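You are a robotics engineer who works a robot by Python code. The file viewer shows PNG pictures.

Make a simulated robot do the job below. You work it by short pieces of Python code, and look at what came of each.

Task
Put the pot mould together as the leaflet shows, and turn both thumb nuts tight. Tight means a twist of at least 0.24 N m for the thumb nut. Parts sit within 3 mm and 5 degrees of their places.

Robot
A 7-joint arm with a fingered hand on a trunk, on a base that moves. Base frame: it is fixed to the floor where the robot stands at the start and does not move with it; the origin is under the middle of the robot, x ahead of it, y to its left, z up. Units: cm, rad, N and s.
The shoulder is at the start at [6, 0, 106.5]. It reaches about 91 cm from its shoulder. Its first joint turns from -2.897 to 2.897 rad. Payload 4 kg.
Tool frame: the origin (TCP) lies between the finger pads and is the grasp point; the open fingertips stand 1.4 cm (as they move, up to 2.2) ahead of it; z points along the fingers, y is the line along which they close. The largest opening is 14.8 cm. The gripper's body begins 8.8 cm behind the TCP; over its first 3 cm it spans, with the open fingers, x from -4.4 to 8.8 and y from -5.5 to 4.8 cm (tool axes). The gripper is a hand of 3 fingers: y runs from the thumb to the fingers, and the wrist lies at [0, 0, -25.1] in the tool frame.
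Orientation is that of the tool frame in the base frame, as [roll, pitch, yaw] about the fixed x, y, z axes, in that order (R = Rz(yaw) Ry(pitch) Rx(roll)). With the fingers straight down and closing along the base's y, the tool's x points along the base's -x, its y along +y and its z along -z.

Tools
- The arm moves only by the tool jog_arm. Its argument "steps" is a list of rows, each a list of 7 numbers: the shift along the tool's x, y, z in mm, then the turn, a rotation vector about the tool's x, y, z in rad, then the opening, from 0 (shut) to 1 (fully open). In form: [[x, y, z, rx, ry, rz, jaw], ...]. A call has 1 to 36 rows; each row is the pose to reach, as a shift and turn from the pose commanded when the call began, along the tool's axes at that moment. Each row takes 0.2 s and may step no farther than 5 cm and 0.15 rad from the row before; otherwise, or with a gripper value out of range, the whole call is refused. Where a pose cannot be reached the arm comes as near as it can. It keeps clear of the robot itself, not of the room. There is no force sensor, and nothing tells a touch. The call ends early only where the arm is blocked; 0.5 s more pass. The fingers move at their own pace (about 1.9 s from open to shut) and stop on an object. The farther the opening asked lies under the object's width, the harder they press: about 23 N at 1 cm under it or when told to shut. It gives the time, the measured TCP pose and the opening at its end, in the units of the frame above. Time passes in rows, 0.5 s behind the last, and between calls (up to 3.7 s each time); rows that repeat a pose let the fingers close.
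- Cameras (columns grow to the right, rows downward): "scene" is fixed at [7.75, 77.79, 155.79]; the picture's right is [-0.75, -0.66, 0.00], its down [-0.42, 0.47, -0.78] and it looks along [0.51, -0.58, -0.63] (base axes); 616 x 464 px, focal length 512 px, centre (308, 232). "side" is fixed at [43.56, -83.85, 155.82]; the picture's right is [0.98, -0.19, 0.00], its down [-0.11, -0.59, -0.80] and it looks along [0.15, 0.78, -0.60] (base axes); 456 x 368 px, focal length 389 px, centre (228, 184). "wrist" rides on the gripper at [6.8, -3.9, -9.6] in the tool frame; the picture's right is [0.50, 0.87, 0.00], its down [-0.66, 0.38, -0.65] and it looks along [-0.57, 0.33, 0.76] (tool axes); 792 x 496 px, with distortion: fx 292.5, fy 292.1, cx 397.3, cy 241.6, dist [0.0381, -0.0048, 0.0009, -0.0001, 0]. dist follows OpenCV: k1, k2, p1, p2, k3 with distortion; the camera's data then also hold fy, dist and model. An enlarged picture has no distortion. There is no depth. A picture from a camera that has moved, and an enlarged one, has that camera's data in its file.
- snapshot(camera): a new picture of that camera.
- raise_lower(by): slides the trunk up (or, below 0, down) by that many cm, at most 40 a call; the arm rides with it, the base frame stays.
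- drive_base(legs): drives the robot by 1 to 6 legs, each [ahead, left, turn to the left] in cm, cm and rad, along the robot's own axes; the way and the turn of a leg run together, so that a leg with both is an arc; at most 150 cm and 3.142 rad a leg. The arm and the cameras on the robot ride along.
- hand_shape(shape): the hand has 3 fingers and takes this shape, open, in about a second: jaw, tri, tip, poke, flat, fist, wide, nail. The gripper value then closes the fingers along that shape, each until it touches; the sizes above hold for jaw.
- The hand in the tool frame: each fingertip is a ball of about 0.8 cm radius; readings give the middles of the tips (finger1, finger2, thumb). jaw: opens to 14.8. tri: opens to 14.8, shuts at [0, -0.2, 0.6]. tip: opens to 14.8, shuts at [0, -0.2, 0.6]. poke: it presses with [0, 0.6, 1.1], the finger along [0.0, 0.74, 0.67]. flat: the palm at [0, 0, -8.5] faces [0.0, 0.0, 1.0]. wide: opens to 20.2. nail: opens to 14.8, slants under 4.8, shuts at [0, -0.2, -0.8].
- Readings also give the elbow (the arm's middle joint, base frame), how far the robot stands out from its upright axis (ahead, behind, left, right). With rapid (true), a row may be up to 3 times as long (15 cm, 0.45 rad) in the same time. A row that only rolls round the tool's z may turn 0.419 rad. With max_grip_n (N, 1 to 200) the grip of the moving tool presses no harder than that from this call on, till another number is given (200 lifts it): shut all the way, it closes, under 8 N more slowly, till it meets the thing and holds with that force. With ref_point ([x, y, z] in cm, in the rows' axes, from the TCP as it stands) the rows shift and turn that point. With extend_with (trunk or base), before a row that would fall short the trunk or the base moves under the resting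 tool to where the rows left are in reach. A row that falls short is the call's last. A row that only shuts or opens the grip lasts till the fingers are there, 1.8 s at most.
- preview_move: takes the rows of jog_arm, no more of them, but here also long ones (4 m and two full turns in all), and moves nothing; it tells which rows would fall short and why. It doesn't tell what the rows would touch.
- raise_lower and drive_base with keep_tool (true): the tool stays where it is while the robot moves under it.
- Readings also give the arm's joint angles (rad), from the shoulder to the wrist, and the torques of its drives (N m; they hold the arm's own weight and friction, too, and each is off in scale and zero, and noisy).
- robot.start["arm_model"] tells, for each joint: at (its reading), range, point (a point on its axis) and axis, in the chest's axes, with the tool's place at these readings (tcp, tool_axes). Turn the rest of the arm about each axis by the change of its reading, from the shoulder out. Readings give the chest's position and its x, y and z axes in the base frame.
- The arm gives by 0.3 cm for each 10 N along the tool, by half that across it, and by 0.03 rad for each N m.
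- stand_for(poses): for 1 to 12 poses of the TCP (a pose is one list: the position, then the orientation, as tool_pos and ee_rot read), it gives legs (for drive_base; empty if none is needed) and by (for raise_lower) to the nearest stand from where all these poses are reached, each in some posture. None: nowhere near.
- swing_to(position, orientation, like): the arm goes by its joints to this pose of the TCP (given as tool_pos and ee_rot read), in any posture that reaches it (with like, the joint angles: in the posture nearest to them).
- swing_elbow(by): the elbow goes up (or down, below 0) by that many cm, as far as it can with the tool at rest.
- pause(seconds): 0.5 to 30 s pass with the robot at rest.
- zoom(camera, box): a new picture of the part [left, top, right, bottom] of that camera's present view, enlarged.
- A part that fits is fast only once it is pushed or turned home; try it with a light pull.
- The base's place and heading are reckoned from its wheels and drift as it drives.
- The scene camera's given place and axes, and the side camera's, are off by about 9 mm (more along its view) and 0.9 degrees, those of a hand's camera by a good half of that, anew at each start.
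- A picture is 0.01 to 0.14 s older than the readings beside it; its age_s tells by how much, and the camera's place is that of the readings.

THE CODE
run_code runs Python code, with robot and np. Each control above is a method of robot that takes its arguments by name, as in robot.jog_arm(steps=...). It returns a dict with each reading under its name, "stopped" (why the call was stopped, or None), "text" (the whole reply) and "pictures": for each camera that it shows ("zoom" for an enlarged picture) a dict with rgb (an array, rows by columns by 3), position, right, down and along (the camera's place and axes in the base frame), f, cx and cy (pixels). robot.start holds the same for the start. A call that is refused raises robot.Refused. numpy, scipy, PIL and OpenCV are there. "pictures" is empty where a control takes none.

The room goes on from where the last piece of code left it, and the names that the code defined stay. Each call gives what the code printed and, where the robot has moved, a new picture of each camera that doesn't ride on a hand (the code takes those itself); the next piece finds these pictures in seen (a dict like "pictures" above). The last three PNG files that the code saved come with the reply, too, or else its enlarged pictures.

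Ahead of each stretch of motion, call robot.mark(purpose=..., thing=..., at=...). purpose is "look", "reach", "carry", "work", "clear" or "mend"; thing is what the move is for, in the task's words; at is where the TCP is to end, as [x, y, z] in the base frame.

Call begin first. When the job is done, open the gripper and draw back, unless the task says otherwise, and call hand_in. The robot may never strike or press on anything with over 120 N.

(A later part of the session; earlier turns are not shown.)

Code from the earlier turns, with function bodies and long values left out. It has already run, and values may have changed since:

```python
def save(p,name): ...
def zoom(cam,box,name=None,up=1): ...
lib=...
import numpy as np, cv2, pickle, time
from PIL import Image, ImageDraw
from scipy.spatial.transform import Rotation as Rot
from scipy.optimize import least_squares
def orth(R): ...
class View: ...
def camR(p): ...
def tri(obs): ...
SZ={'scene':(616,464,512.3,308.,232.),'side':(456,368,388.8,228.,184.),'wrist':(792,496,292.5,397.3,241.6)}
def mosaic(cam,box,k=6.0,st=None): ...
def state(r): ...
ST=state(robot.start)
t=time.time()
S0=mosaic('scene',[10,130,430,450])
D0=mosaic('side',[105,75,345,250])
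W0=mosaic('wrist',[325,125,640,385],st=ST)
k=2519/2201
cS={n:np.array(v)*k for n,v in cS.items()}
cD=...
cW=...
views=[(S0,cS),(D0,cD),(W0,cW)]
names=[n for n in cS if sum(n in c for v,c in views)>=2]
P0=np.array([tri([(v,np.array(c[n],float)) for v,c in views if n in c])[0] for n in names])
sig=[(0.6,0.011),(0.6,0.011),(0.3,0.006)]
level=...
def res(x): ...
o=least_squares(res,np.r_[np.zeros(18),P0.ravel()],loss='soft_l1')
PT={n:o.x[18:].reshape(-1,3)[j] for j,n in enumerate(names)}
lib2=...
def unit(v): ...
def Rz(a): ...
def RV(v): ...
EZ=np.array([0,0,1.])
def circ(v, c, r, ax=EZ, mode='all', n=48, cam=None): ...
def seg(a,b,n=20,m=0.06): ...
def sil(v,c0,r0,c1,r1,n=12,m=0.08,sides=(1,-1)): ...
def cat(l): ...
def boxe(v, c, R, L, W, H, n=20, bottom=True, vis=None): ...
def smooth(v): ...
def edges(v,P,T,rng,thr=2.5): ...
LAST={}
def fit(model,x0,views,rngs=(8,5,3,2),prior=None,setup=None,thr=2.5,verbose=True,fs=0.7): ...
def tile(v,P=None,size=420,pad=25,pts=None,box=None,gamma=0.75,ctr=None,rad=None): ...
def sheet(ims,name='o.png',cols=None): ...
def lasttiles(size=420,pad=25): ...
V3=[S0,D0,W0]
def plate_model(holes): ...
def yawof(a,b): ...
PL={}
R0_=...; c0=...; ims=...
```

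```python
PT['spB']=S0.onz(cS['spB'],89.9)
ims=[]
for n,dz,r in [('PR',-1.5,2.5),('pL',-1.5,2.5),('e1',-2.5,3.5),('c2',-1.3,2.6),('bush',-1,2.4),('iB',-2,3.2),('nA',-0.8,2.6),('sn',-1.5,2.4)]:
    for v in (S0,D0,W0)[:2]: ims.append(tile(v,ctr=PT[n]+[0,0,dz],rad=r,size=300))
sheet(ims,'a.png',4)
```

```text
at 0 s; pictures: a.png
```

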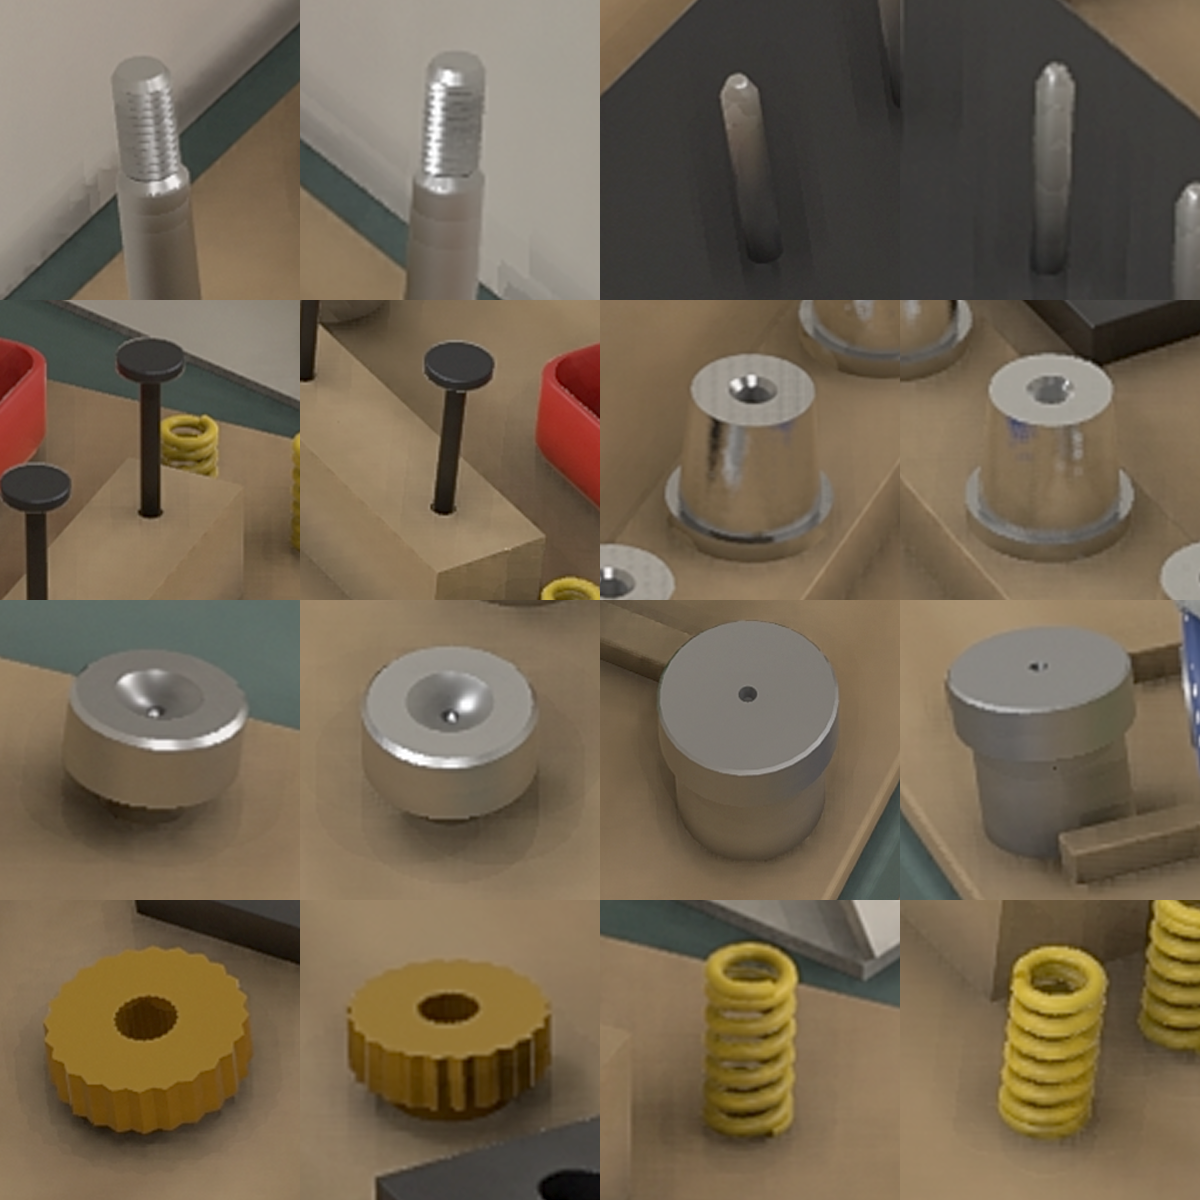

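```python
ZB=85.92
def rev(v,top,ax,els):
    # els: ('c',depth,r,mode) circles ; ('s',d0,r0,d1,r1) silhouettes ; depth measured down from top along -ax
    out=[]
    for e in els:
        if e[0]=='c': out.append(circ(v,top-ax*e[1],e[2],ax,e[3],n=e[4] if len(e)>4 else 40))
        else: out.append(sil(v,top-ax*e[1],e[2],top-ax*e[3],e[4],n=e[5] if len(e)>5 else 10))
    return cat(out)
RP={}; ims=[]
def go(n,x0,els,views,show=False,rngs=(7,4,3,2)):
    print(n); RP[n]=fit(lambda x,v:rev(v,x[:3],EZ,els(x)),np.r_[PT[n],x0],views,rngs=rngs,prior=lambda x:(x[3:]-x0)/0.3)
    if show: ims.extend(lasttiles(250,12)[:2])
spac=lambda x:[('c',0.03,x[3],'far'),('s',0.1,x[3],x[4],x[3]),('c',x[4],x[3],'near'),('c',0,x[5],'all')]
go('spA',[1.5,4.0,0.7],spac,V3,True)
go('spB',[1.5,4.0,0.7],spac,[S0])
ins=lambda x:[('c',0.04,x[3],'all'),('s',0.1,x[3],x[4],x[3],5),('c',x[4],x[3],'near'),('s',x[4]+0.6,x[5],x[6],x[5]),('c',x[6],x[5],'near'),('c',0,0.2,'all',12)]
go('iA',[1.9,1.0,1.6,3.8],ins,V3);go('iB',[1.9,1.0,1.6,3.8],ins,V3[:2],True);go('iC',[1.9,1.0,1.6,3.8],ins,V3[:2])
core=lambda x:[('c',0,x[3],'all'),('s',0,x[3],x[4],x[5]),('c',x[4],x[6],'near'),('c',x[7],x[6],'near'),('c',0,x[8],'all',16)]
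for n in('c1','c2','c3'): go(n,[1.05,2.3,1.25,1.45,2.6,0.42],core,V3,n=='c2')
ej=lambda x:[('c',0,x[3],'far'),('c',x[4],x[3],'near'),('s',1.2,x[5],3.8,x[5],14)]
for n in('e1','e2','e3'): go(n,[0.8,0.3,0.22],ej,V3,n=='e1')
nut=lambda x:[('c',0,x[3],'all'),('c',x[4],x[3],'near'),('c',0,x[5],'all')]
go('nA',[1.7,1.0,0.52],nut,V3,True);go('nB',[1.7,1.0,0.52],nut,V3[:2])
bush=lambda x:[('c',0.05,x[3],'far'),('s',0.1,x[3],x[4],x[3],6),('c',x[4],x[3],'near'),('c',0,x[5],'all')]
go('bush',[1.42,1.2,0.7],bush,V3,True)
ring=lambda x:[('c',0.02,x[3],'all'),('c',x[4],x[3],'near'),('c',0.02,x[5],'all')]
go('ring',[2.6,1.0,1.5],ring,V3[:2],True)
spr=lambda x:[('c',0.05,x[3],'far'),('s',0.1,x[3],2.7,x[3],20),('c',x[4],x[3],'near')]
go('sn',[0.75,2.8],spr,V3,True);go('sf',[0.75,2.8],spr,V3[1:])
pil=lambda x:[('s',0.3,x[3],1.8,x[3],14),('s',2.4,x[4],11.5,x[4],40),('c',0,x[5],'far',20),('c',x[6],x[4],'near',20)]
go('PR',[0.48,0.6,0.38,2.2],pil,V3,True);go('PL',[0.48,0.6,0.38,2.2],pil,V3)
pin=lambda x:[('s',0.5,x[3],3.2,x[3],20),('c',0,0.13,'all',12)]
go('pR',[0.3],pin,V3,True);go('pL',[0.3],pin,V3)
sheet(ims,'a.png',6)
```

```text
spA
  fit [59.714 -6.428 89.9    1.414  3.994  0.665] sd [0.003 0.003 0.005 0.003 0.009 0.003]  inl ['84/100 0.18', '97/100 0.30', '87/100 0.29']
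spB
  fit [56.761 42.741 88.419  1.433  4.058  0.672] sd [2.364 1.674 3.147 0.069 0.195 0.033]  inl ['84/100 0.20']
iA
  fit [77.511 13.037 89.71   1.924  1.183  1.613  3.924] sd [0.004 0.004 0.004 0.004 0.009 0.006 0.012]  inl ['92/122 0.28', '88/122 0.29', '66/122 0.32']
iB
  fit [39.09  45.291 89.674  1.899  1.187  1.602  3.686] sd [0.004 0.004 0.007 0.003 0.013 0.006 0.014]  inl ['82/122 0.39', '108/122 0.35']
iC
  fit [46.699 57.135 89.705  1.907  1.174  1.602  3.66 ] sd [0.005 0.003 0.008 0.003 0.013 0.005 0.015]  inl ['77/122 0.26', '66/122 0.14']
c1
  fit [65.429  0.566 89.961  1.059  2.242  1.236  1.452  2.644  0.411] sd [0.003 0.003 0.004 0.003 0.013 0.008 0.009 0.012 0.005]  inl ['104/116 0.29', '104/116 0.25', '107/116 0.30']
c2
  fit [63.707  6.391 89.957  1.06   2.231  1.236  1.464  2.628  0.412] sd [0.003 0.003 0.004 0.003 0.012 0.008 0.009 0.012 0.006]  inl ['96/116 0.27', '101/116 0.18', '105/116 0.28']
c3
  fit [61.985 12.22  89.954  1.062  2.259  1.241  1.452  2.64   0.406] sd [0.003 0.003 0.004 0.003 0.013 0.009 0.009 0.012 0.005]  inl ['97/116 0.23', '110/116 0.11', '98/116 0.41']
e1
  fit [76.242 -0.482 93.2    0.762  0.282  0.225] sd [0.004 0.004 0.012 0.011 0.022 0.003]  inl ['66/68 0.17', '66/68 0.21', '66/68 0.53']
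e2
  fit [74.526  5.344 93.174  0.771  0.248  0.229] sd [0.004 0.004 0.012 0.011 0.022 0.003]  inl ['68/68 0.11', '67/68 0.22', '51/68 0.33']
e3
  fit [72.815 11.17  93.231  0.732  0.359  0.229] sd [0.004 0.004 0.014 0.011 0.025 0.003]  inl ['56/68 0.17', '51/68 0.79', '63/68 0.17']
nA
  fit [61.22  36.942 87.528  1.718  1.003  0.527] sd [0.004 0.003 0.003 0.004 0.008 0.003]  inl ['93/100 0.33', '96/100 0.28', '98/100 0.23']
nB
  fit [52.43  51.084 87.56   1.711  1.022  0.531] sd [0.005 0.004 0.006 0.004 0.012 0.003]  inl ['81/100 0.32', '94/100 0.24']
bush
  fit [ 57.389 -12.131  88.036   1.353   1.293   0.7  ] sd [0.004 0.003 0.005 0.005 0.012 0.003]  inl ['75/92 0.32', '74/92 0.39', '64/92 0.48']
ring
  fit [60.28  54.196 86.942  2.519  0.957  1.461] sd [0.005 0.004 0.006 0.003 0.01  0.004]  inl ['92/100 0.15', '71/100 0.26']
sn
  fit [75.341 -5.746 88.873  0.727  2.732] sd [0.004 0.003 0.007 0.003 0.011]  inl ['69/80 0.57', '80/80 0.18', '75/80 0.27']
sf
  fit [78.22  -4.152 88.869  0.728  2.716] sd [0.007 0.005 0.011 0.003 0.015]  inl ['72/80 0.29', '75/80 0.31']
PR
  fit [ 77.164  21.41  100.102   0.485   0.6     0.365   2.135] sd [0.002 0.003 0.017 0.003 0.002 0.019 0.019]  inl ['105/128 0.33', '99/128 0.26', '115/128 0.17']
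PL
  fit [ 72.301  37.902 100.104   0.48    0.605   0.342   2.155] sd [0.002 0.003 0.013 0.003 0.002 0.015 0.015]  inl ['81/128 0.28', '101/128 0.26', '121/128 0.26']
pR
  fit [75.375 27.469 91.295  0.304] sd [0.004 0.004 0.009 0.003]  inl ['46/52 0.10', '43/52 0.30', '34/52 0.22']
pL
  fit [74.09  31.834 91.292  0.3  ] sd [0.004 0.004 0.008 0.003]  inl ['43/52 0.17', '41/52 0.40', '35/52 0.28']
at 0 s; pictures: a.png
```

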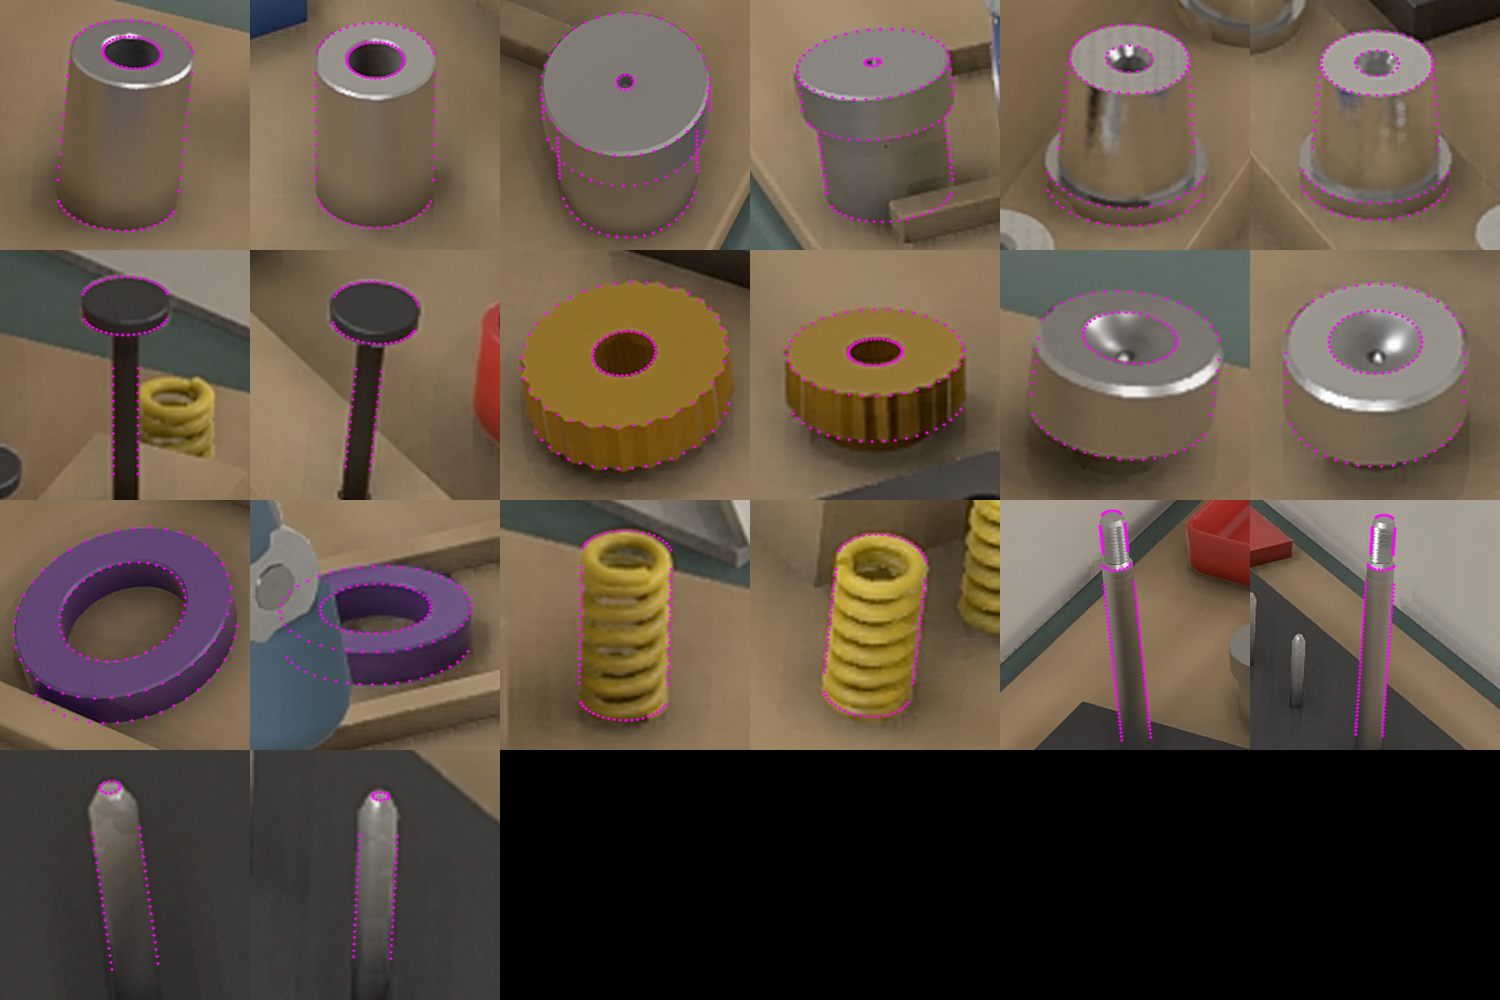

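```python
RP['spB'][:3]=S0.onz(S0.proj(RP['spB'][:3]),89.9)
MC=np.r_[((RP['PR']+RP['PL'])/2)[:2],0]; MY=np.arctan2(*(RP['PL']-RP['PR'])[[1,0]]); BY=MY-np.pi/2
RB=Rz(BY)
def toB(P): return (np.asarray(P)[...,:3]-MC)@RB
def frB(p): return np.asarray(p,float)@RB.T+MC
print(MC,MY,BY)
for n in RP: print(n,toB(RP[n]))
for n in PL: print(n,toB(PL[n]),PL[n][3]-MY)
print('pot',toB(PT['pot']),'wh',toB(PT['wh']))
k=2519/2201
for nm,uv,z in [('wall1',(400,907),85.3),('wall2',(1300,62),85.3),('wall3',(28,1252),85.3),('boardback',(600,765),85.9),('boardfront',(1700,1070),85.9),('boardfront',(2127,282),85.9),('benchfront',(1730,1090),85.3),('benchfront',(2170,240),85.3),('boardL',(90,1238),85.9),
  ('rail1a',(500,887),86.7),('rail1b',(484,905),86.7),('rail2a',(325,1056),86.7),('rail2b',(306,1076),86.7),('rail2c',(1391,1516),86.7),('rail2d',(1376,1545),86.7),
  ('peg1',(1397,761),87.3),('peg2',(1323,864),87.3),('ejb',(1366,350),88.9),('ejb',(1430,368),88.9),('ejb',(1588,180),88.9),('cb',(1527,513),87.3),('cb',(1610,535),87.3),('cb',(1823,232),87.3),
  ('wb',(1442,625),87.3),('wb',(1527,652),87.3),('wb',(1572,588),87.3),('wb',(1490,566),87.3),('tray',(1385,222),88.3),('tray',(1486,115),88.3),('tray',(1220,180),88.3),('leaf',(1670,155),85.3)]:
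    print(nm,toB(S0.onz(np.array(uv)*k,z)))
print('ejb',toB(tri([(S0,np.array((1430,368))*k),(W0,np.array((751,940.)))])[0]))
print('peg',toB(tri([(S0,np.array((1397,761))*k),(D0,np.array((618,405.)))])[0]))
print('wall side',toB(D0.onz(np.array((1100,358.)),85.3)),'wrist',toB(W0.onz(np.array((800,1218.)),85.3)))
print('robot',toB([0,0,0]))
zoom('scene',[400,220,616,464],'a.png'); zoom('side',[0,100,260,368],'b.png',1.4)
```

```text
[74.732 29.656  0.   ] 1.8575088227360925 0.28671249594119597
spA [-24.61  -30.364  89.9  ]
spB [-14.381  18.702  89.9  ]
iA [ -2.035 -16.727  89.71 ]
iB [-29.766  25.075  89.674]
iC [-19.118  34.284  89.705]
c1 [-17.15  -25.272  89.961]
c2 [-17.155 -19.198  89.957]
c3 [-17.158 -13.12   89.954]
e1 [ -7.075 -29.335  93.2  ]
e2 [ -7.073 -23.262  93.174]
e3 [ -7.067 -17.189  93.231]
nA [-10.901  10.81   87.528]
nB [-15.332  26.859  87.56 ]
bush [-28.453 -35.177  88.036]
ring [-6.922 27.624 86.942]
sn [ -9.428 -34.13   88.873]
sf [ -6.216 -33.414  88.869]
PR [  0.     -8.597 100.102]
PL [  0.      8.597 100.104]
pR [-0.002 -2.28  91.295]
pL [-0.     2.27  91.292]
blue [-25.939 -13.324  87.308] -0.002471342271554766
black [-10.951  -3.356  86.907] 0.026078101051935976
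green [-21.796  14.164  89.378] 0.00046441313205569656
red [ 2.43  16.077 86.917] -1.5781214983219765
base [-0.004  0.228 87.533] 0.002567493061978343
pot [-17.22  -31.377  89.94 ] wh [-17.174  -4.533  87.307]
wall1 [11.654 23.604 85.3  ]
wall2 [ 11.888 -40.905  85.3  ]
wall3 [11.723 39.205 85.3  ]
boardback [ 9.538 15.611 85.9  ]
boardfront [-31.888  11.998  85.9  ]
boardfront [-32.3   -38.083  85.9  ]
benchfront [-32.909  11.886  85.3  ]
benchfront [-33.027 -43.264  85.3  ]
boardL [ 9.888 38.285 85.9  ]
rail1a [ 7.956 22.323 86.7  ]
rail1b [ 7.873 23.196 86.7  ]
rail2a [ 7.934 30.389 86.7  ]
rail2b [ 7.882 31.255 86.7  ]
rail2c [-30.3    30.485  86.7  ]
rail2d [-30.325  31.416  86.7  ]
peg1 [-17.225   4.66   87.3  ]
peg2 [-17.238  10.187  87.3  ]
ejb [ -5.606 -15.231  88.9  ]
ejb [ -8.607 -15.201  88.9  ]
ejb [ -8.557 -31.34   88.9  ]
cb [-15.458 -10.007  87.3  ]
cb [-18.994 -10.122  87.3  ]
cb [-19.033 -34.128  87.3  ]
wb [-15.406  -2.574  87.3  ]
wb [-18.956  -2.531  87.3  ]
wb [-18.962  -6.579  87.3  ]
wb [-15.546  -6.448  87.3  ]
tray [ -1.332 -25.141  88.3  ]
tray [ -1.365 -35.527  88.3  ]
tray [  7.194 -25.122  88.3  ]
leaf [ -8.907 -40.46   85.3  ]
ejb [ -8.595 -15.204  88.91 ]
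peg [-17.159   4.59   87.24 ]
wall side [12.169 -0.782 85.3  ] wrist [11.697 -5.017 85.3  ]
robot [-80.069  -7.312   0.   ]
at 0 s; pictures: a.png, b.png
```

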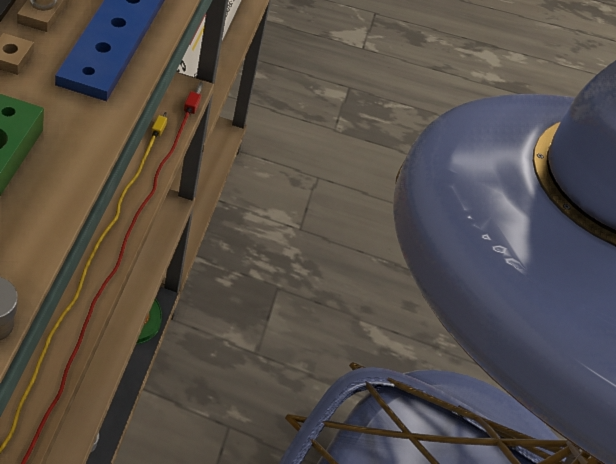

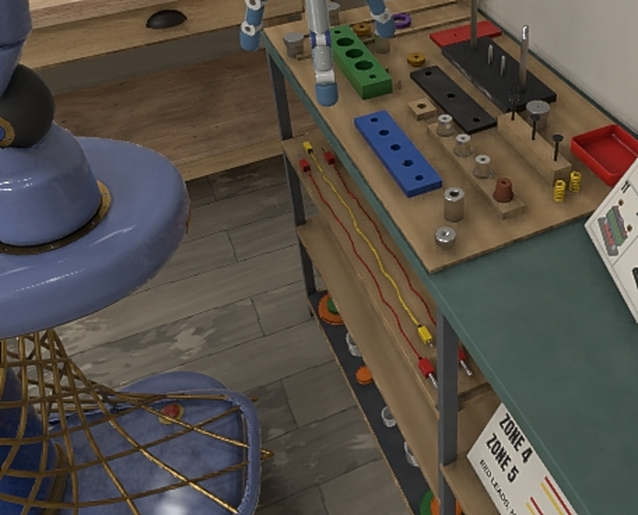

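```python
def fixed(v,ref):
    v.pos=ref.pos.copy(); v.R=ref.R.copy(); return v
def full(cam,ref):
    p=robot.start['pictures'][cam]; return fixed(View(p['rgb'],p['f'],p['cx']-.5,p['cy']-.5,p['position'],camR(p),cam),ref)
SF=full('scene',S0); DF=full('side',D0)
for nm,a,b in [('leaf BL',(329,159),(304.5,217.5)),('leaf TL',(281.3,41.5),(378,124)),('leaf BR',(414.5,104),(388,367))]:
    P,e=tri([(SF,np.array(a,float)),(DF,np.array(b,float))]); print(nm,toB(P),e)
S1=fixed(mosaic('scene',[420,0,600,100]),S0); D1=fixed(mosaic('side',[95,0,215,160]),D0)
S2=fixed(mosaic('scene',[430,390,616,464],k=3),S0); D2=fixed(mosaic('side',[0,270,160,368],k=3),D0)
sheet([S1.img,D1.img],'a.png'); sheet([S2.img,D2.img],'b.png'); print(S1.img.shape,S2.img.shape)
```

```text
leaf BL [ -9.106 -40.393  85.412] [array([-0.2, -0.2]), array([-0.2,  0.2])]
leaf TL [  5.536 -44.174 111.831] [array([-0. , -0.1]), array([-0.1,  0.1])]
leaf BR [-20.056 -81.082  85.493] [array([-1.1, -0.9]), array([-1.9,  1.4])]
(601, 1080, 3) (465, 617, 3)
at 0 s; pictures: b.png
```

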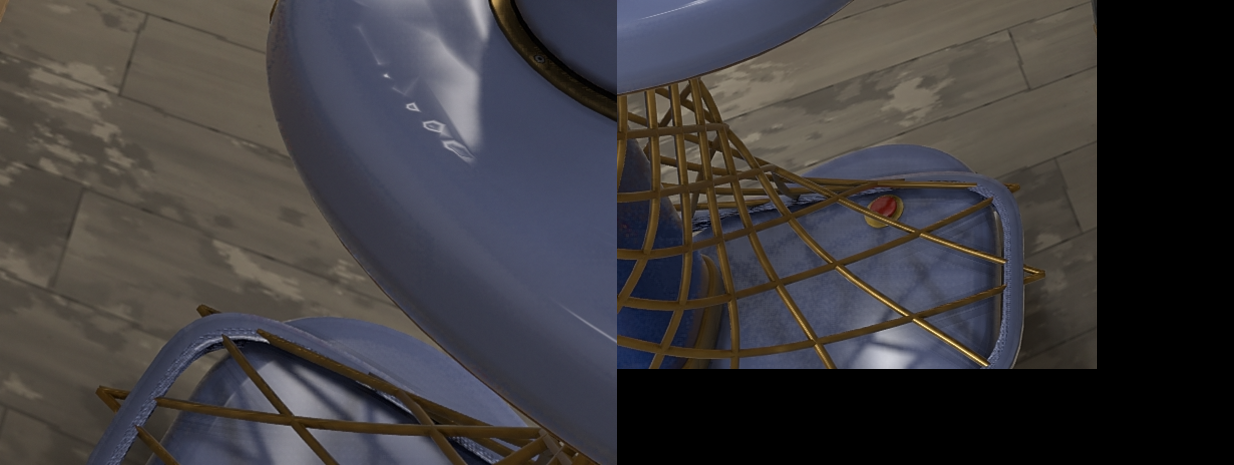

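```python
P,e=tri([(S2,np.array((100,388.))),(D2,np.array((1045-617,273.)))]); print('spike',P,e)
sheet([S1.img[:,:900],D1.img[:760]],'h.png')
AM=robot.start['arm_model']
def fk(q,chest=None):
    R=np.eye(3); t=np.zeros(3); pts=[]
    for i in range(7):
        p=R@np.array(AM['point'][i])+t; a=R@unit(AM['axis'][i]); pts.append(p)
        Q=RV(a*(q[i]-AM['at'][i])); R=Q@R; t=Q@(t-p)+p
    return R@np.array(AM['tcp'])+t, R@orth(np.array(AM['tool_axes']).T), pts
print(fk(ST['joint angles'])[:2])
def Rt(psi): # tool down, turned psi (deg) about the vertical from the board's axes
    return RB@Rz(np.radians(psi))@np.diag([-1.,1,-1])
def rpy(R): return Rot.from_matrix(R).as_euler('xyz')
poses=[list(frB(p))+list(rpy(Rt(ps))) for p,ps in [([2.4,17,87.3],0),([-6.2,-33.4,88.8],0),([0,8.6,105],-90),([0,-8.6,105],-90),([-19,34.3,89.7],-90),([-29.8,25,89.7],-90),([-28.4,-35.2,88],-90),([-2,-16.7,89.7],-90)]]
print(robot.stand_for(poses=[[float(x) for x in p] for p in poses])['text'])
print(frB([-64.5,0,0]))
```

```text
spike [26.341  0.165 25.277] [array([-0.3, -0.1]), array([-0.2,  0.1])]
(array([ 44.365, -14.82 ,  11.612]), array([[-1.   , -0.002,  0.002],
       [-0.002,  1.   , -0.   ],
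       [-0.002, -0.   , -1.   ]]))
legs: [[15.0, 15.0, 0.0]]
by: 0.0
[12.865 11.416  0.   ]
at 0 s; pictures: scene, side, h.png
```

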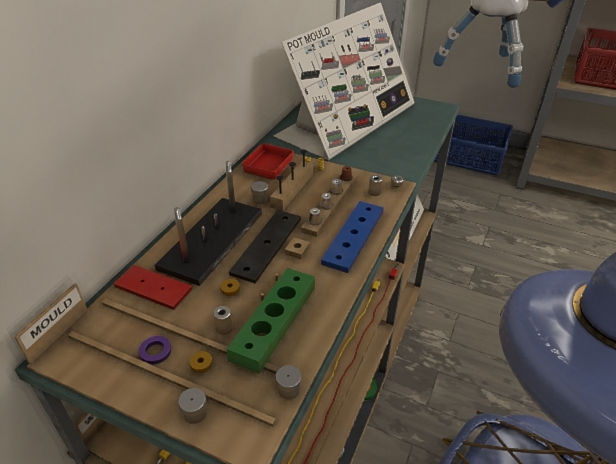

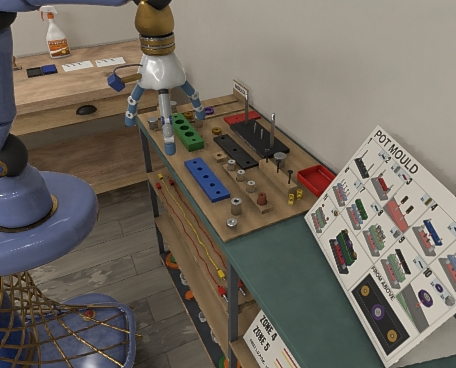

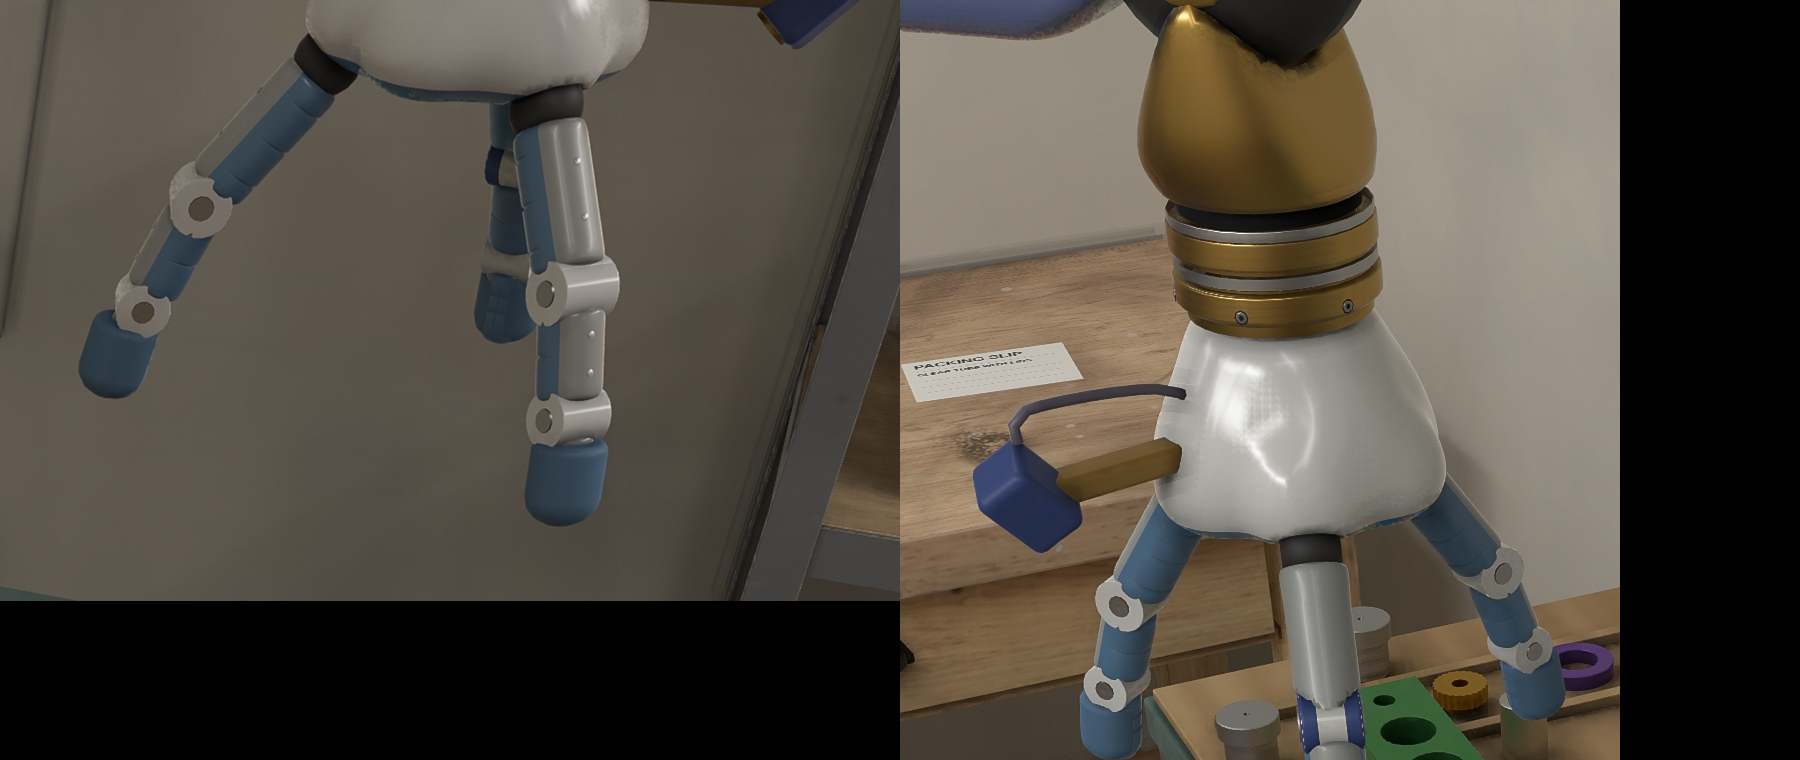

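```python
W1=fixed(mosaic('wrist',[30,60,230,270]),W0); W2=fixed(mosaic('wrist',[585,60,790,270]),W0); W3=fixed(mosaic('wrist',[370,305,440,440]),W0)
def Rof(r): return Rot.from_euler('xyz',r['ee_rot']).as_matrix()
FANG=np.radians([30,150,270])
def fax(i): a=FANG[i]; return np.array([np.cos(a),np.sin(a),0]),np.array([-np.sin(a),np.cos(a),0])
T0p=np.array(ST['tool_pos']); T0R=Rof(ST)
def w2m(v,uv): # full distorted px -> mosaic px
    n=cv2.undistortPoints(np.array([[uv]],float),np.array([[292.5,0,397.3],[0,292.1,241.6],[0,0,1]]),np.array([0.0381,-0.0048,0.0009,-0.0001,0]))[0,0]
    return n*v.f+[v.cx,v.cy]
# (view, uv, finger, joint)
ob=[(S1,(201,208),1,0),(S1,(143,313),1,1),(S1,(545,294),0,0),(S1,(544,421),0,1),(D1,(218,606),0,0),(D1,(204,691),0,1),(D1,(602,573),1,0),(D1,(634,651),1,1),
    (W1,w2m(W1,(126,211)),2,0),(W1,w2m(W1,(153,123)),2,1),(W2,w2m(W2,(703,210)),0,0),(W2,w2m(W2,(659,120)),0,1)]
def disc(x,v,i,j):
    p=T0p+x[:3]; R=RV(x[3:6])@T0R; er,et=fax(i); r,z,w,rad=x[6+4*j:10+4*j]
    s=np.sign((v.pos-T0p)@(T0R@et)); return p+R@(r*er+z*EZ+s*w*et),R@et,rad
x0=np.r_[np.zeros(6),6.7,-4.5,1.05,0.35,7.8,-1.5,1.0,0.33]
o=least_squares(lambda x:np.r_[np.concatenate([(v.proj(disc(x,v,i,j)[0])-uv)/(6 if v.cam=='wrist' else 1) for v,uv,i,j in ob]),(x-x0)*0.05],x0)
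print(o.x,o.fun[:24])
def hm(x,v):
    return cat([circ(v,disc(x,v,i,j)[0],disc(x,v,i,j)[2],disc(x,v,i,j)[1],n=36) for vv,uv,i,j in ob if vv is v])
W1.rs=W2.rs=W3.rs=5
xh=fit(hm,o.x,[S1,D1,W1,W2],rngs=(5,4,3,2))
sheet(lasttiles(450),'a.png',4)
```

```text
[-0.599  0.169  0.311 -0.027 -0.002 -0.009  6.755 -4.782  0.86   0.35   7.944 -1.536  0.763  0.33 ] [-1.414 -0.16  -1.244 -1.719 -0.918  0.538  0.528  0.543 -1.775 -2.214 -1.675 -2.279 -1.546  0.034 -1.28   1.281 -0.809  1.39   1.285 -1.606 -1.786 -1.555
 -1.05   0.316]
  fit [  -0.382   -8.363 -269.615   -0.032   -0.002   -0.003    6.722 -274.88     0.842    0.382    7.914 -271.657    0.814    0.341] sd [ 0.109  0.589 17.795  0.001  0.     0.     0.003 17.804  0.004  0.002  0.003 17.804  0.004  0.002]  inl ['130/144 0.32', '33/144 1.45', '46/72 0.41', '55/72 0.36']
at 0 s; pictures: a.png
```

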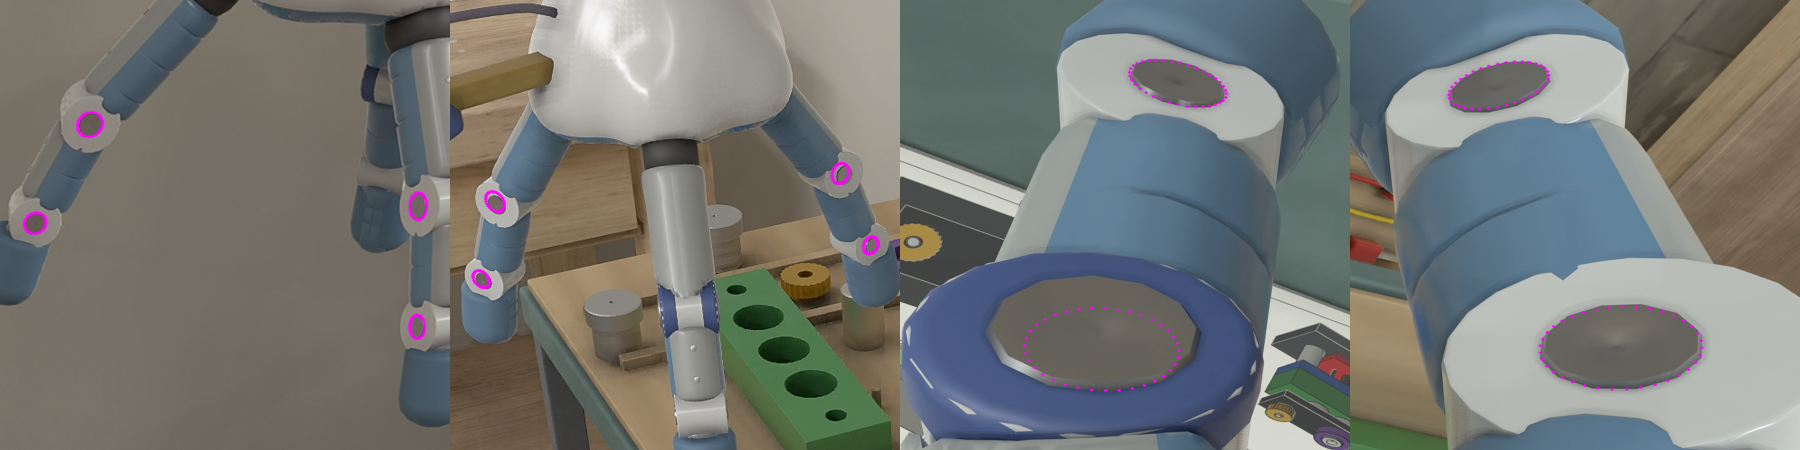

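```python
tgt=frB([-63,0,0])[:2]; th=BY
V=np.array([[np.sin(th)/th,-(1-np.cos(th))/th],[(1-np.cos(th))/th,np.sin(th)/th]])
al=np.linalg.solve(V,tgt); print(tgt,al)
robot.mark(purpose='reach',thing='spacer',at=[float(x) for x in frB([-18.7,-14.8,118.1])])
r=robot.drive_base(legs=[[float(al[0]),float(al[1]),float(th)]]); print(r['text'])
r=robot.raise_lower(by=7,keep_tool=True); print(r['text'])
ST=state(r)
w=robot.snapshot(camera='wrist'); save(w['pictures']['wrist'],'w.png'); print(w['text']); print(w.keys())
```

```text
[14.304 11.84 ] [15.903  9.708]
time_s: 2.0
tool_pos: [61.22, 10.6, 118.03]
ee_rot: [-3.141, 0.001, -2.847]
grip_width: 14.78
shape: jaw
fingertips: [[7.07, 4.07, 0.56], [-7.09, 4.04, 0.68], [-0.03, -8.15, 0.63]]
joint angles: [-0.016, 0.169, -0.457, 1.407, 0.075, 1.581, -2.007]
joint torques: [0.06, -7.45, -1.63, -5.74, 0.04, 0.05, -0.05]
elbow: [29.49, 15.05, 139.22]
trunk travel left (down, up): [-50.0, 9.0]
robot x, y, heading: [14.14, 12.04, 0.294]
stands out: [52.7, 30.7, 33.2, 29.9]
chest position: [14.58, 11.95, 106.48]
chest axes: [[0.9568, 0.2906, -0.0004], [-0.2906, 0.9568, -0.0002], [0.0003, 0.0003, 1.0]]
time_s: 3.6
tool_pos: [61.21, 10.52, 117.97]
ee_rot: [-3.141, 0.001, -2.847]
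grip_width: 14.78
shape: jaw
fingertips: [[7.07, 4.07, 0.56], [-7.09, 4.04, 0.68], [-0.03, -8.15, 0.63]]
joint angles: [-0.016, 0.168, -0.443, 1.625, 0.073, 1.365, -2.007]
joint torques: [-0.35, -7.81, -1.67, -5.89, -0.06, 0.06, -0.02]
elbow: [28.98, 14.59, 146.25]
trunk travel left (down, up): [-57.0, 2.0]
robot x, y, heading: [14.11, 12.01, 0.294]
stands out: [52.6, 30.7, 33.2, 30.0]
chest position: [14.44, 11.83, 113.5]
chest axes: [[0.957, 0.2902, 0.0], [-0.2902, 0.957, 0.0], [0.0, 0.0, 1.0]]
taken
dict_keys(['stopped', 'text', 'taken', 'pictures'])
at 4 s; pictures: scene, side, w.png
```

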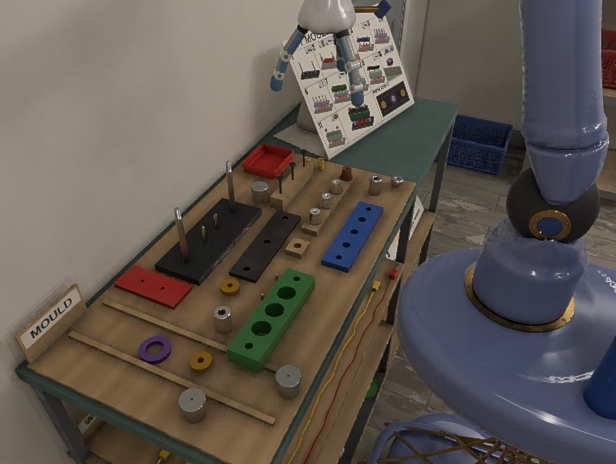

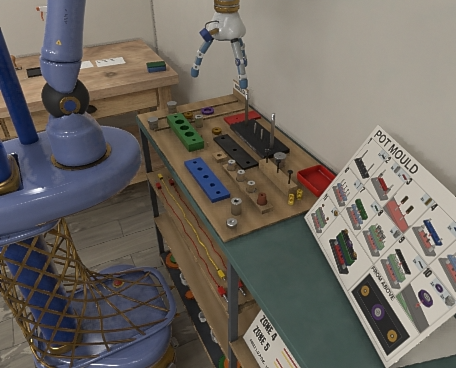

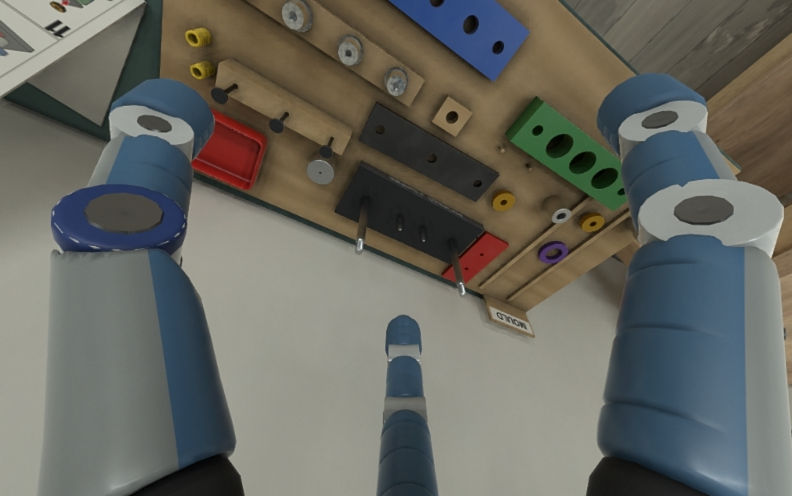

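```python
lib3 = r'''
ZB=85.91
REV={ # edge elements and solid pieces (depth0,depth1,r), from the top's middle
'spacer':([('c',0.05,1.39,'far'),('s',0.1,1.4,3.9,1.4,14),('c',3.97,1.39,'near'),('c',0.0,0.70,'near',24)],[(0,4,1.4)]),
'insert':([('c',0.05,1.89,'far'),('s',0.1,1.9,1.2,1.9,5),('c',1.19,1.9,'near'),('s',1.3,1.6,3.75,1.6),('c',3.78,1.59,'near'),('c',0,0.19,'all',12)],[(0,1.2,1.9),(1.2,3.8,1.6)]),
'core':([('c',0,1.06,'all'),('s',0,1.06,2.25,1.24),('c',2.27,1.45,'near'),('c',2.64,1.45,'near'),('c',0,0.41,'all',16),('s',2.7,0.8,3.8,0.8,6)],[(0,2.25,1.1),(2.25,2.65,1.45),(2.65,3.9,0.8)]),
'ej':([('c',0.02,0.76,'far'),('c',0.29,0.76,'near'),('s',0.5,0.225,7.1,0.225,30)],[(0,0.3,0.76),(0.3,7.25,0.225)]),
'nut':([('c',0,1.715,'all',60),('c',1.0,1.715,'near',60),('c',0,0.528,'all')],[(0,1.0,1.7),(1.0,1.6,1.2)]),
'bush':([('c',0.1,1.39,'far'),('s',0.15,1.4,1.25,1.4,6),('c',1.28,1.39,'near'),('c',0,0.7,'all')],[(0,1.3,1.4),(1.3,2.1,0.68)]),
'ring':([('c',0.02,2.52,'all',60),('c',0.97,2.52,'near',60),('c',0.02,1.46,'all')],[(0,1.0,2.52)]),
'spring':([('c',0.1,0.72,'far',24),('s',0.1,0.728,2.8,0.728,20),('c',2.8,0.72,'near',24)],[(0,2.92,0.73)]),
'pillar':([('s',0.25,0.485,1.8,0.485,12),('s',2.3,0.6,12.3,0.6,40)],[(0,2,0.485),(2,12.5,0.6)]),
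'pin':([('s',0.5,0.3,3.6,0.3,16),('c',0,0.13,'all',10)],[(0.3,3.8,0.3)]),
'pot':([('c',0,1.06,'all')],[(0,2.6,1.3)]),
}
PLT={'blue':(21.22,5.63,1.4,[(-8.6,.65),(8.6,.65),(-4.555,.84),(0,.84),(4.555,.84)]),
'black':(21.22,5.63,0.98,[(-8.6,.65),(8.6,.65),(0,.737)]),
'green':(21.22,5.63,2.99,[(-8.6,.655),(8.6,.655),(-4.555,1.662),(0,1.662),(4.555,1.662)]),
'red':(13.3,5.63,0.98,[(-2.275,.352),(2.275,.352)]),
'base':(24.06,9.9,1.6,[]),
'ejb':(16.1,3.0,3.0,[]),'cb':(24.1,3.6,1.4,[]),'wb':(4.0,3.5,1.4,[(0,0.83)]),'rail':(38.2,0.9,0.8,[]),'tray':(10.5,8.8,2.4,[])}
def pedges(t,p,R,v,nom=None):
    if t in REV: return rev(v,p,R[:,2],REV[t][0])
    L,W,H,holes=PLT[t]; pn,Rn=nom if nom is not None else (p,R)
    vis=[unit(v.pos0-(pn+n_*h_/2))@n_>0.08 for n_,h_ in ((Rn[:,1],W),(-Rn[:,0],L),(-Rn[:,1],W),(Rn[:,0],L))]
    return cat([boxe(v,p,R,L,W,H,n=28,vis=vis)]+[circ(v,p+R[:,0]*s,r,R[:,2],n=24) for s,r in holes])
def prims(t,p,R):
    if t in REV: return [('cyl',p,R,a,b,r) for a,b,r in REV[t][1]]
    return [('box',p,R)+PLT[t][:3]]
def hidden(P,C,pr,e=0.04):
    hid=np.zeros(len(P),bool)
    for q in pr:
        o=(P-q[1])@q[2]; d=(C-P)@q[2]; d=np.where(abs(d)<1e-9,1e-9,d)
        if q[0]=='box':
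            lo=np.array([-q[3]/2+e,-q[4]/2+e,-q[5]+e]); hi=np.array([q[3]/2-e,q[4]/2-e,-e])
            a=(lo-o)/d; b=(hi-o)/d; t0=np.minimum(a,b).max(1); t1=np.maximum(a,b).min(1)
        else:
            r=q[5]-e; A=d[:,0]**2+d[:,1]**2; B=o[:,0]*d[:,0]+o[:,1]*d[:,1]; Cc=o[:,0]**2+o[:,1]**2-r*r
            ds=B*B-A*Cc; s=np.sqrt(np.maximum(ds,0)); a=(-q[4]+e-o[:,2])/d[:,2]; b=(-q[3]-e-o[:,2])/d[:,2]
            t0=np.maximum((-B-s)/A,np.minimum(a,b)); t1=np.where(ds>0,np.minimum((-B+s)/A,np.maximum(a,b)),-1)
        hid|=(t1>np.maximum(t0,0))&(t0<1)
    return hid
def rodprim(a,b,r):
    z=unit(a-b); x=unit(np.cross(z,[0.3,0.5,0.81])); return ('cyl',a,np.stack([x,np.cross(z,x),z],1),0,np.linalg.norm(a-b),r)
def allprims(skip=()): return [q for n,(t,p,R) in OB.items() if n not in skip for q in prims(t,p,R)]
def rev(v,top,ax,els):
    out=[]
    for e in els:
        if e[0]=='c': out.append(circ(v,top-ax*e[1],e[2],ax,e[3],n=e[4] if len(e)>4 else 40))
        else: out.append(sil(v,top-ax*e[1],e[2],top-ax*e[3],e[4],n=e[5] if len(e)>5 else 10))
    return cat(out)
_edges0=edges
def edges(v,P,T,rng,thr=2.5):
    q,n,ok=_edges0(v,P,T,rng,thr)
    ok&=((P-v.pos)@v.R[:,2]>1)&(P[:,2]>ZB-0.15)
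    oc=getattr(v,'occ',None)
    if oc is not None: ok&=~hidden(P,v.pos,oc() if callable(oc) else oc)
    h,w=v.img.shape[:2]; qi=np.clip(np.nan_to_num(q),0,[w-1,h-1]).astype(int)
    if getattr(v,'void',None) is None: v.void=cv2.dilate((v.img.max(2)==0).astype(np.uint8),np.ones((9,9),np.uint8))>0
    ok&=~v.void[qi[:,1],qi[:,0]]
    v.lastok=ok
    return q,n,ok
def lasttiles(size=420,pad=25):
    out=[]
    for v,m in zip(LAST['views'],LAST['M']):
        P=LAST['model'](LAST['x'],v)[0][m[2]]
        if len(P): out.append(tile(v,P,size,pad*getattr(v,'rs',1)))
    return out
'''
open('lib3.py','w').write(lib3); exec(lib3)
I3=np.eye(3); RU=Rz(np.pi/2)
OB={}
for n,t in dict(spA='spacer',spB='spacer',iA='insert',iB='insert',iC='insert',c1='core',c2='core',c3='core',e1='ej',e2='ej',e3='ej',nA='nut',nB='nut',bush='bush',ring='ring',sn='spring',sf='spring',PR='pillar',PL='pillar',pR='pin',pL='pin').items():
    OB[n]=[t,toB(RP[n]),I3.copy()]
for n in('PR','PL'): OB[n][1][2]=100.0
for n in('iA','iB','iC'): OB[n][1][2]=89.71
for n in('e1','e2','e3'): OB[n][1][2]=93.19
for n in('sn','sf'): OB[n][1][2]=88.85
for n in('blue','black','green','red'): OB[n]=[n,toB(PL[n]),Rz(PL[n][3]-BY)@RV([0,PL[n][4] if n=='green' else 0,0])]
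OB['base']=['base',np.array([0,0,87.52]),RU]; OB['ejb']=['ejb',np.array([-7.08,-23.26,88.91]),RU]; OB['cb']=['cb',np.array([-17.17,-22.1,87.31]),RU]; OB['wb']=['wb',np.array([-17.17,-4.53,87.31]),RU]
OB['rail1']=['rail',np.array([-11.2,22.8,86.71]),I3];OB['rail2']=['rail',np.array([-11.2,30.88,86.71]),I3];OB['tray']=['tray',np.array([3,-30.3,88.3]),RU];OB['pot']=['pot',toB(PT['pot']),I3]
for v in (S0,D0,W0):
    v.pos=toB(v.pos); v.R=RB.T@v.R; v.pos0=v.pos.copy(); v.R0=v.R.copy()
W4=mosaic('wrist',[180,0,640,310],st=ST)
W4.rpos,W4.rR=W4.pos0.copy(),W4.R0.copy()
W4.pos0=toB(W4.pos0+[0,0.2,0.15]); W4.R0=RB.T@RV([-0.002,0,-0.005])@W4.R0; W4.pos=W4.pos0.copy(); W4.R=W4.R0.copy()
def camfit(v,names,rngs=(20,12,8,5,3,2),sp=(1,0.02),verbose=True):
    p0,R0=v.pos.copy(),v.R.copy()
    def setup(x): v.pos=p0+x[:3]; v.R=RV(x[3:])@R0
    x=fit(lambda x,v:cat([pedges(*OB[n],v) for n in names]),np.zeros(6),[v],rngs=rngs,setup=setup,prior=lambda x:x/np.repeat(sp,3)*0.7,verbose=verbose); setup(x); return x
W4.occ=allprims()
camfit(W4,['blue','black','green','red','c1','c2','c3','nA','nB','ring','iA','PR','PL','spB'],rngs=(30,20,12,8,5,3,2))
sheet(lasttiles(1300),'a.png')
```

```text
fit [-1.01  -1.055 -1.096  0.019 -0.036  0.009] sd [0.018 0.013 0.015 0.    0.    0.   ]  inl ['225/1982 0.83']
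at 4 s; pictures: a.png
```

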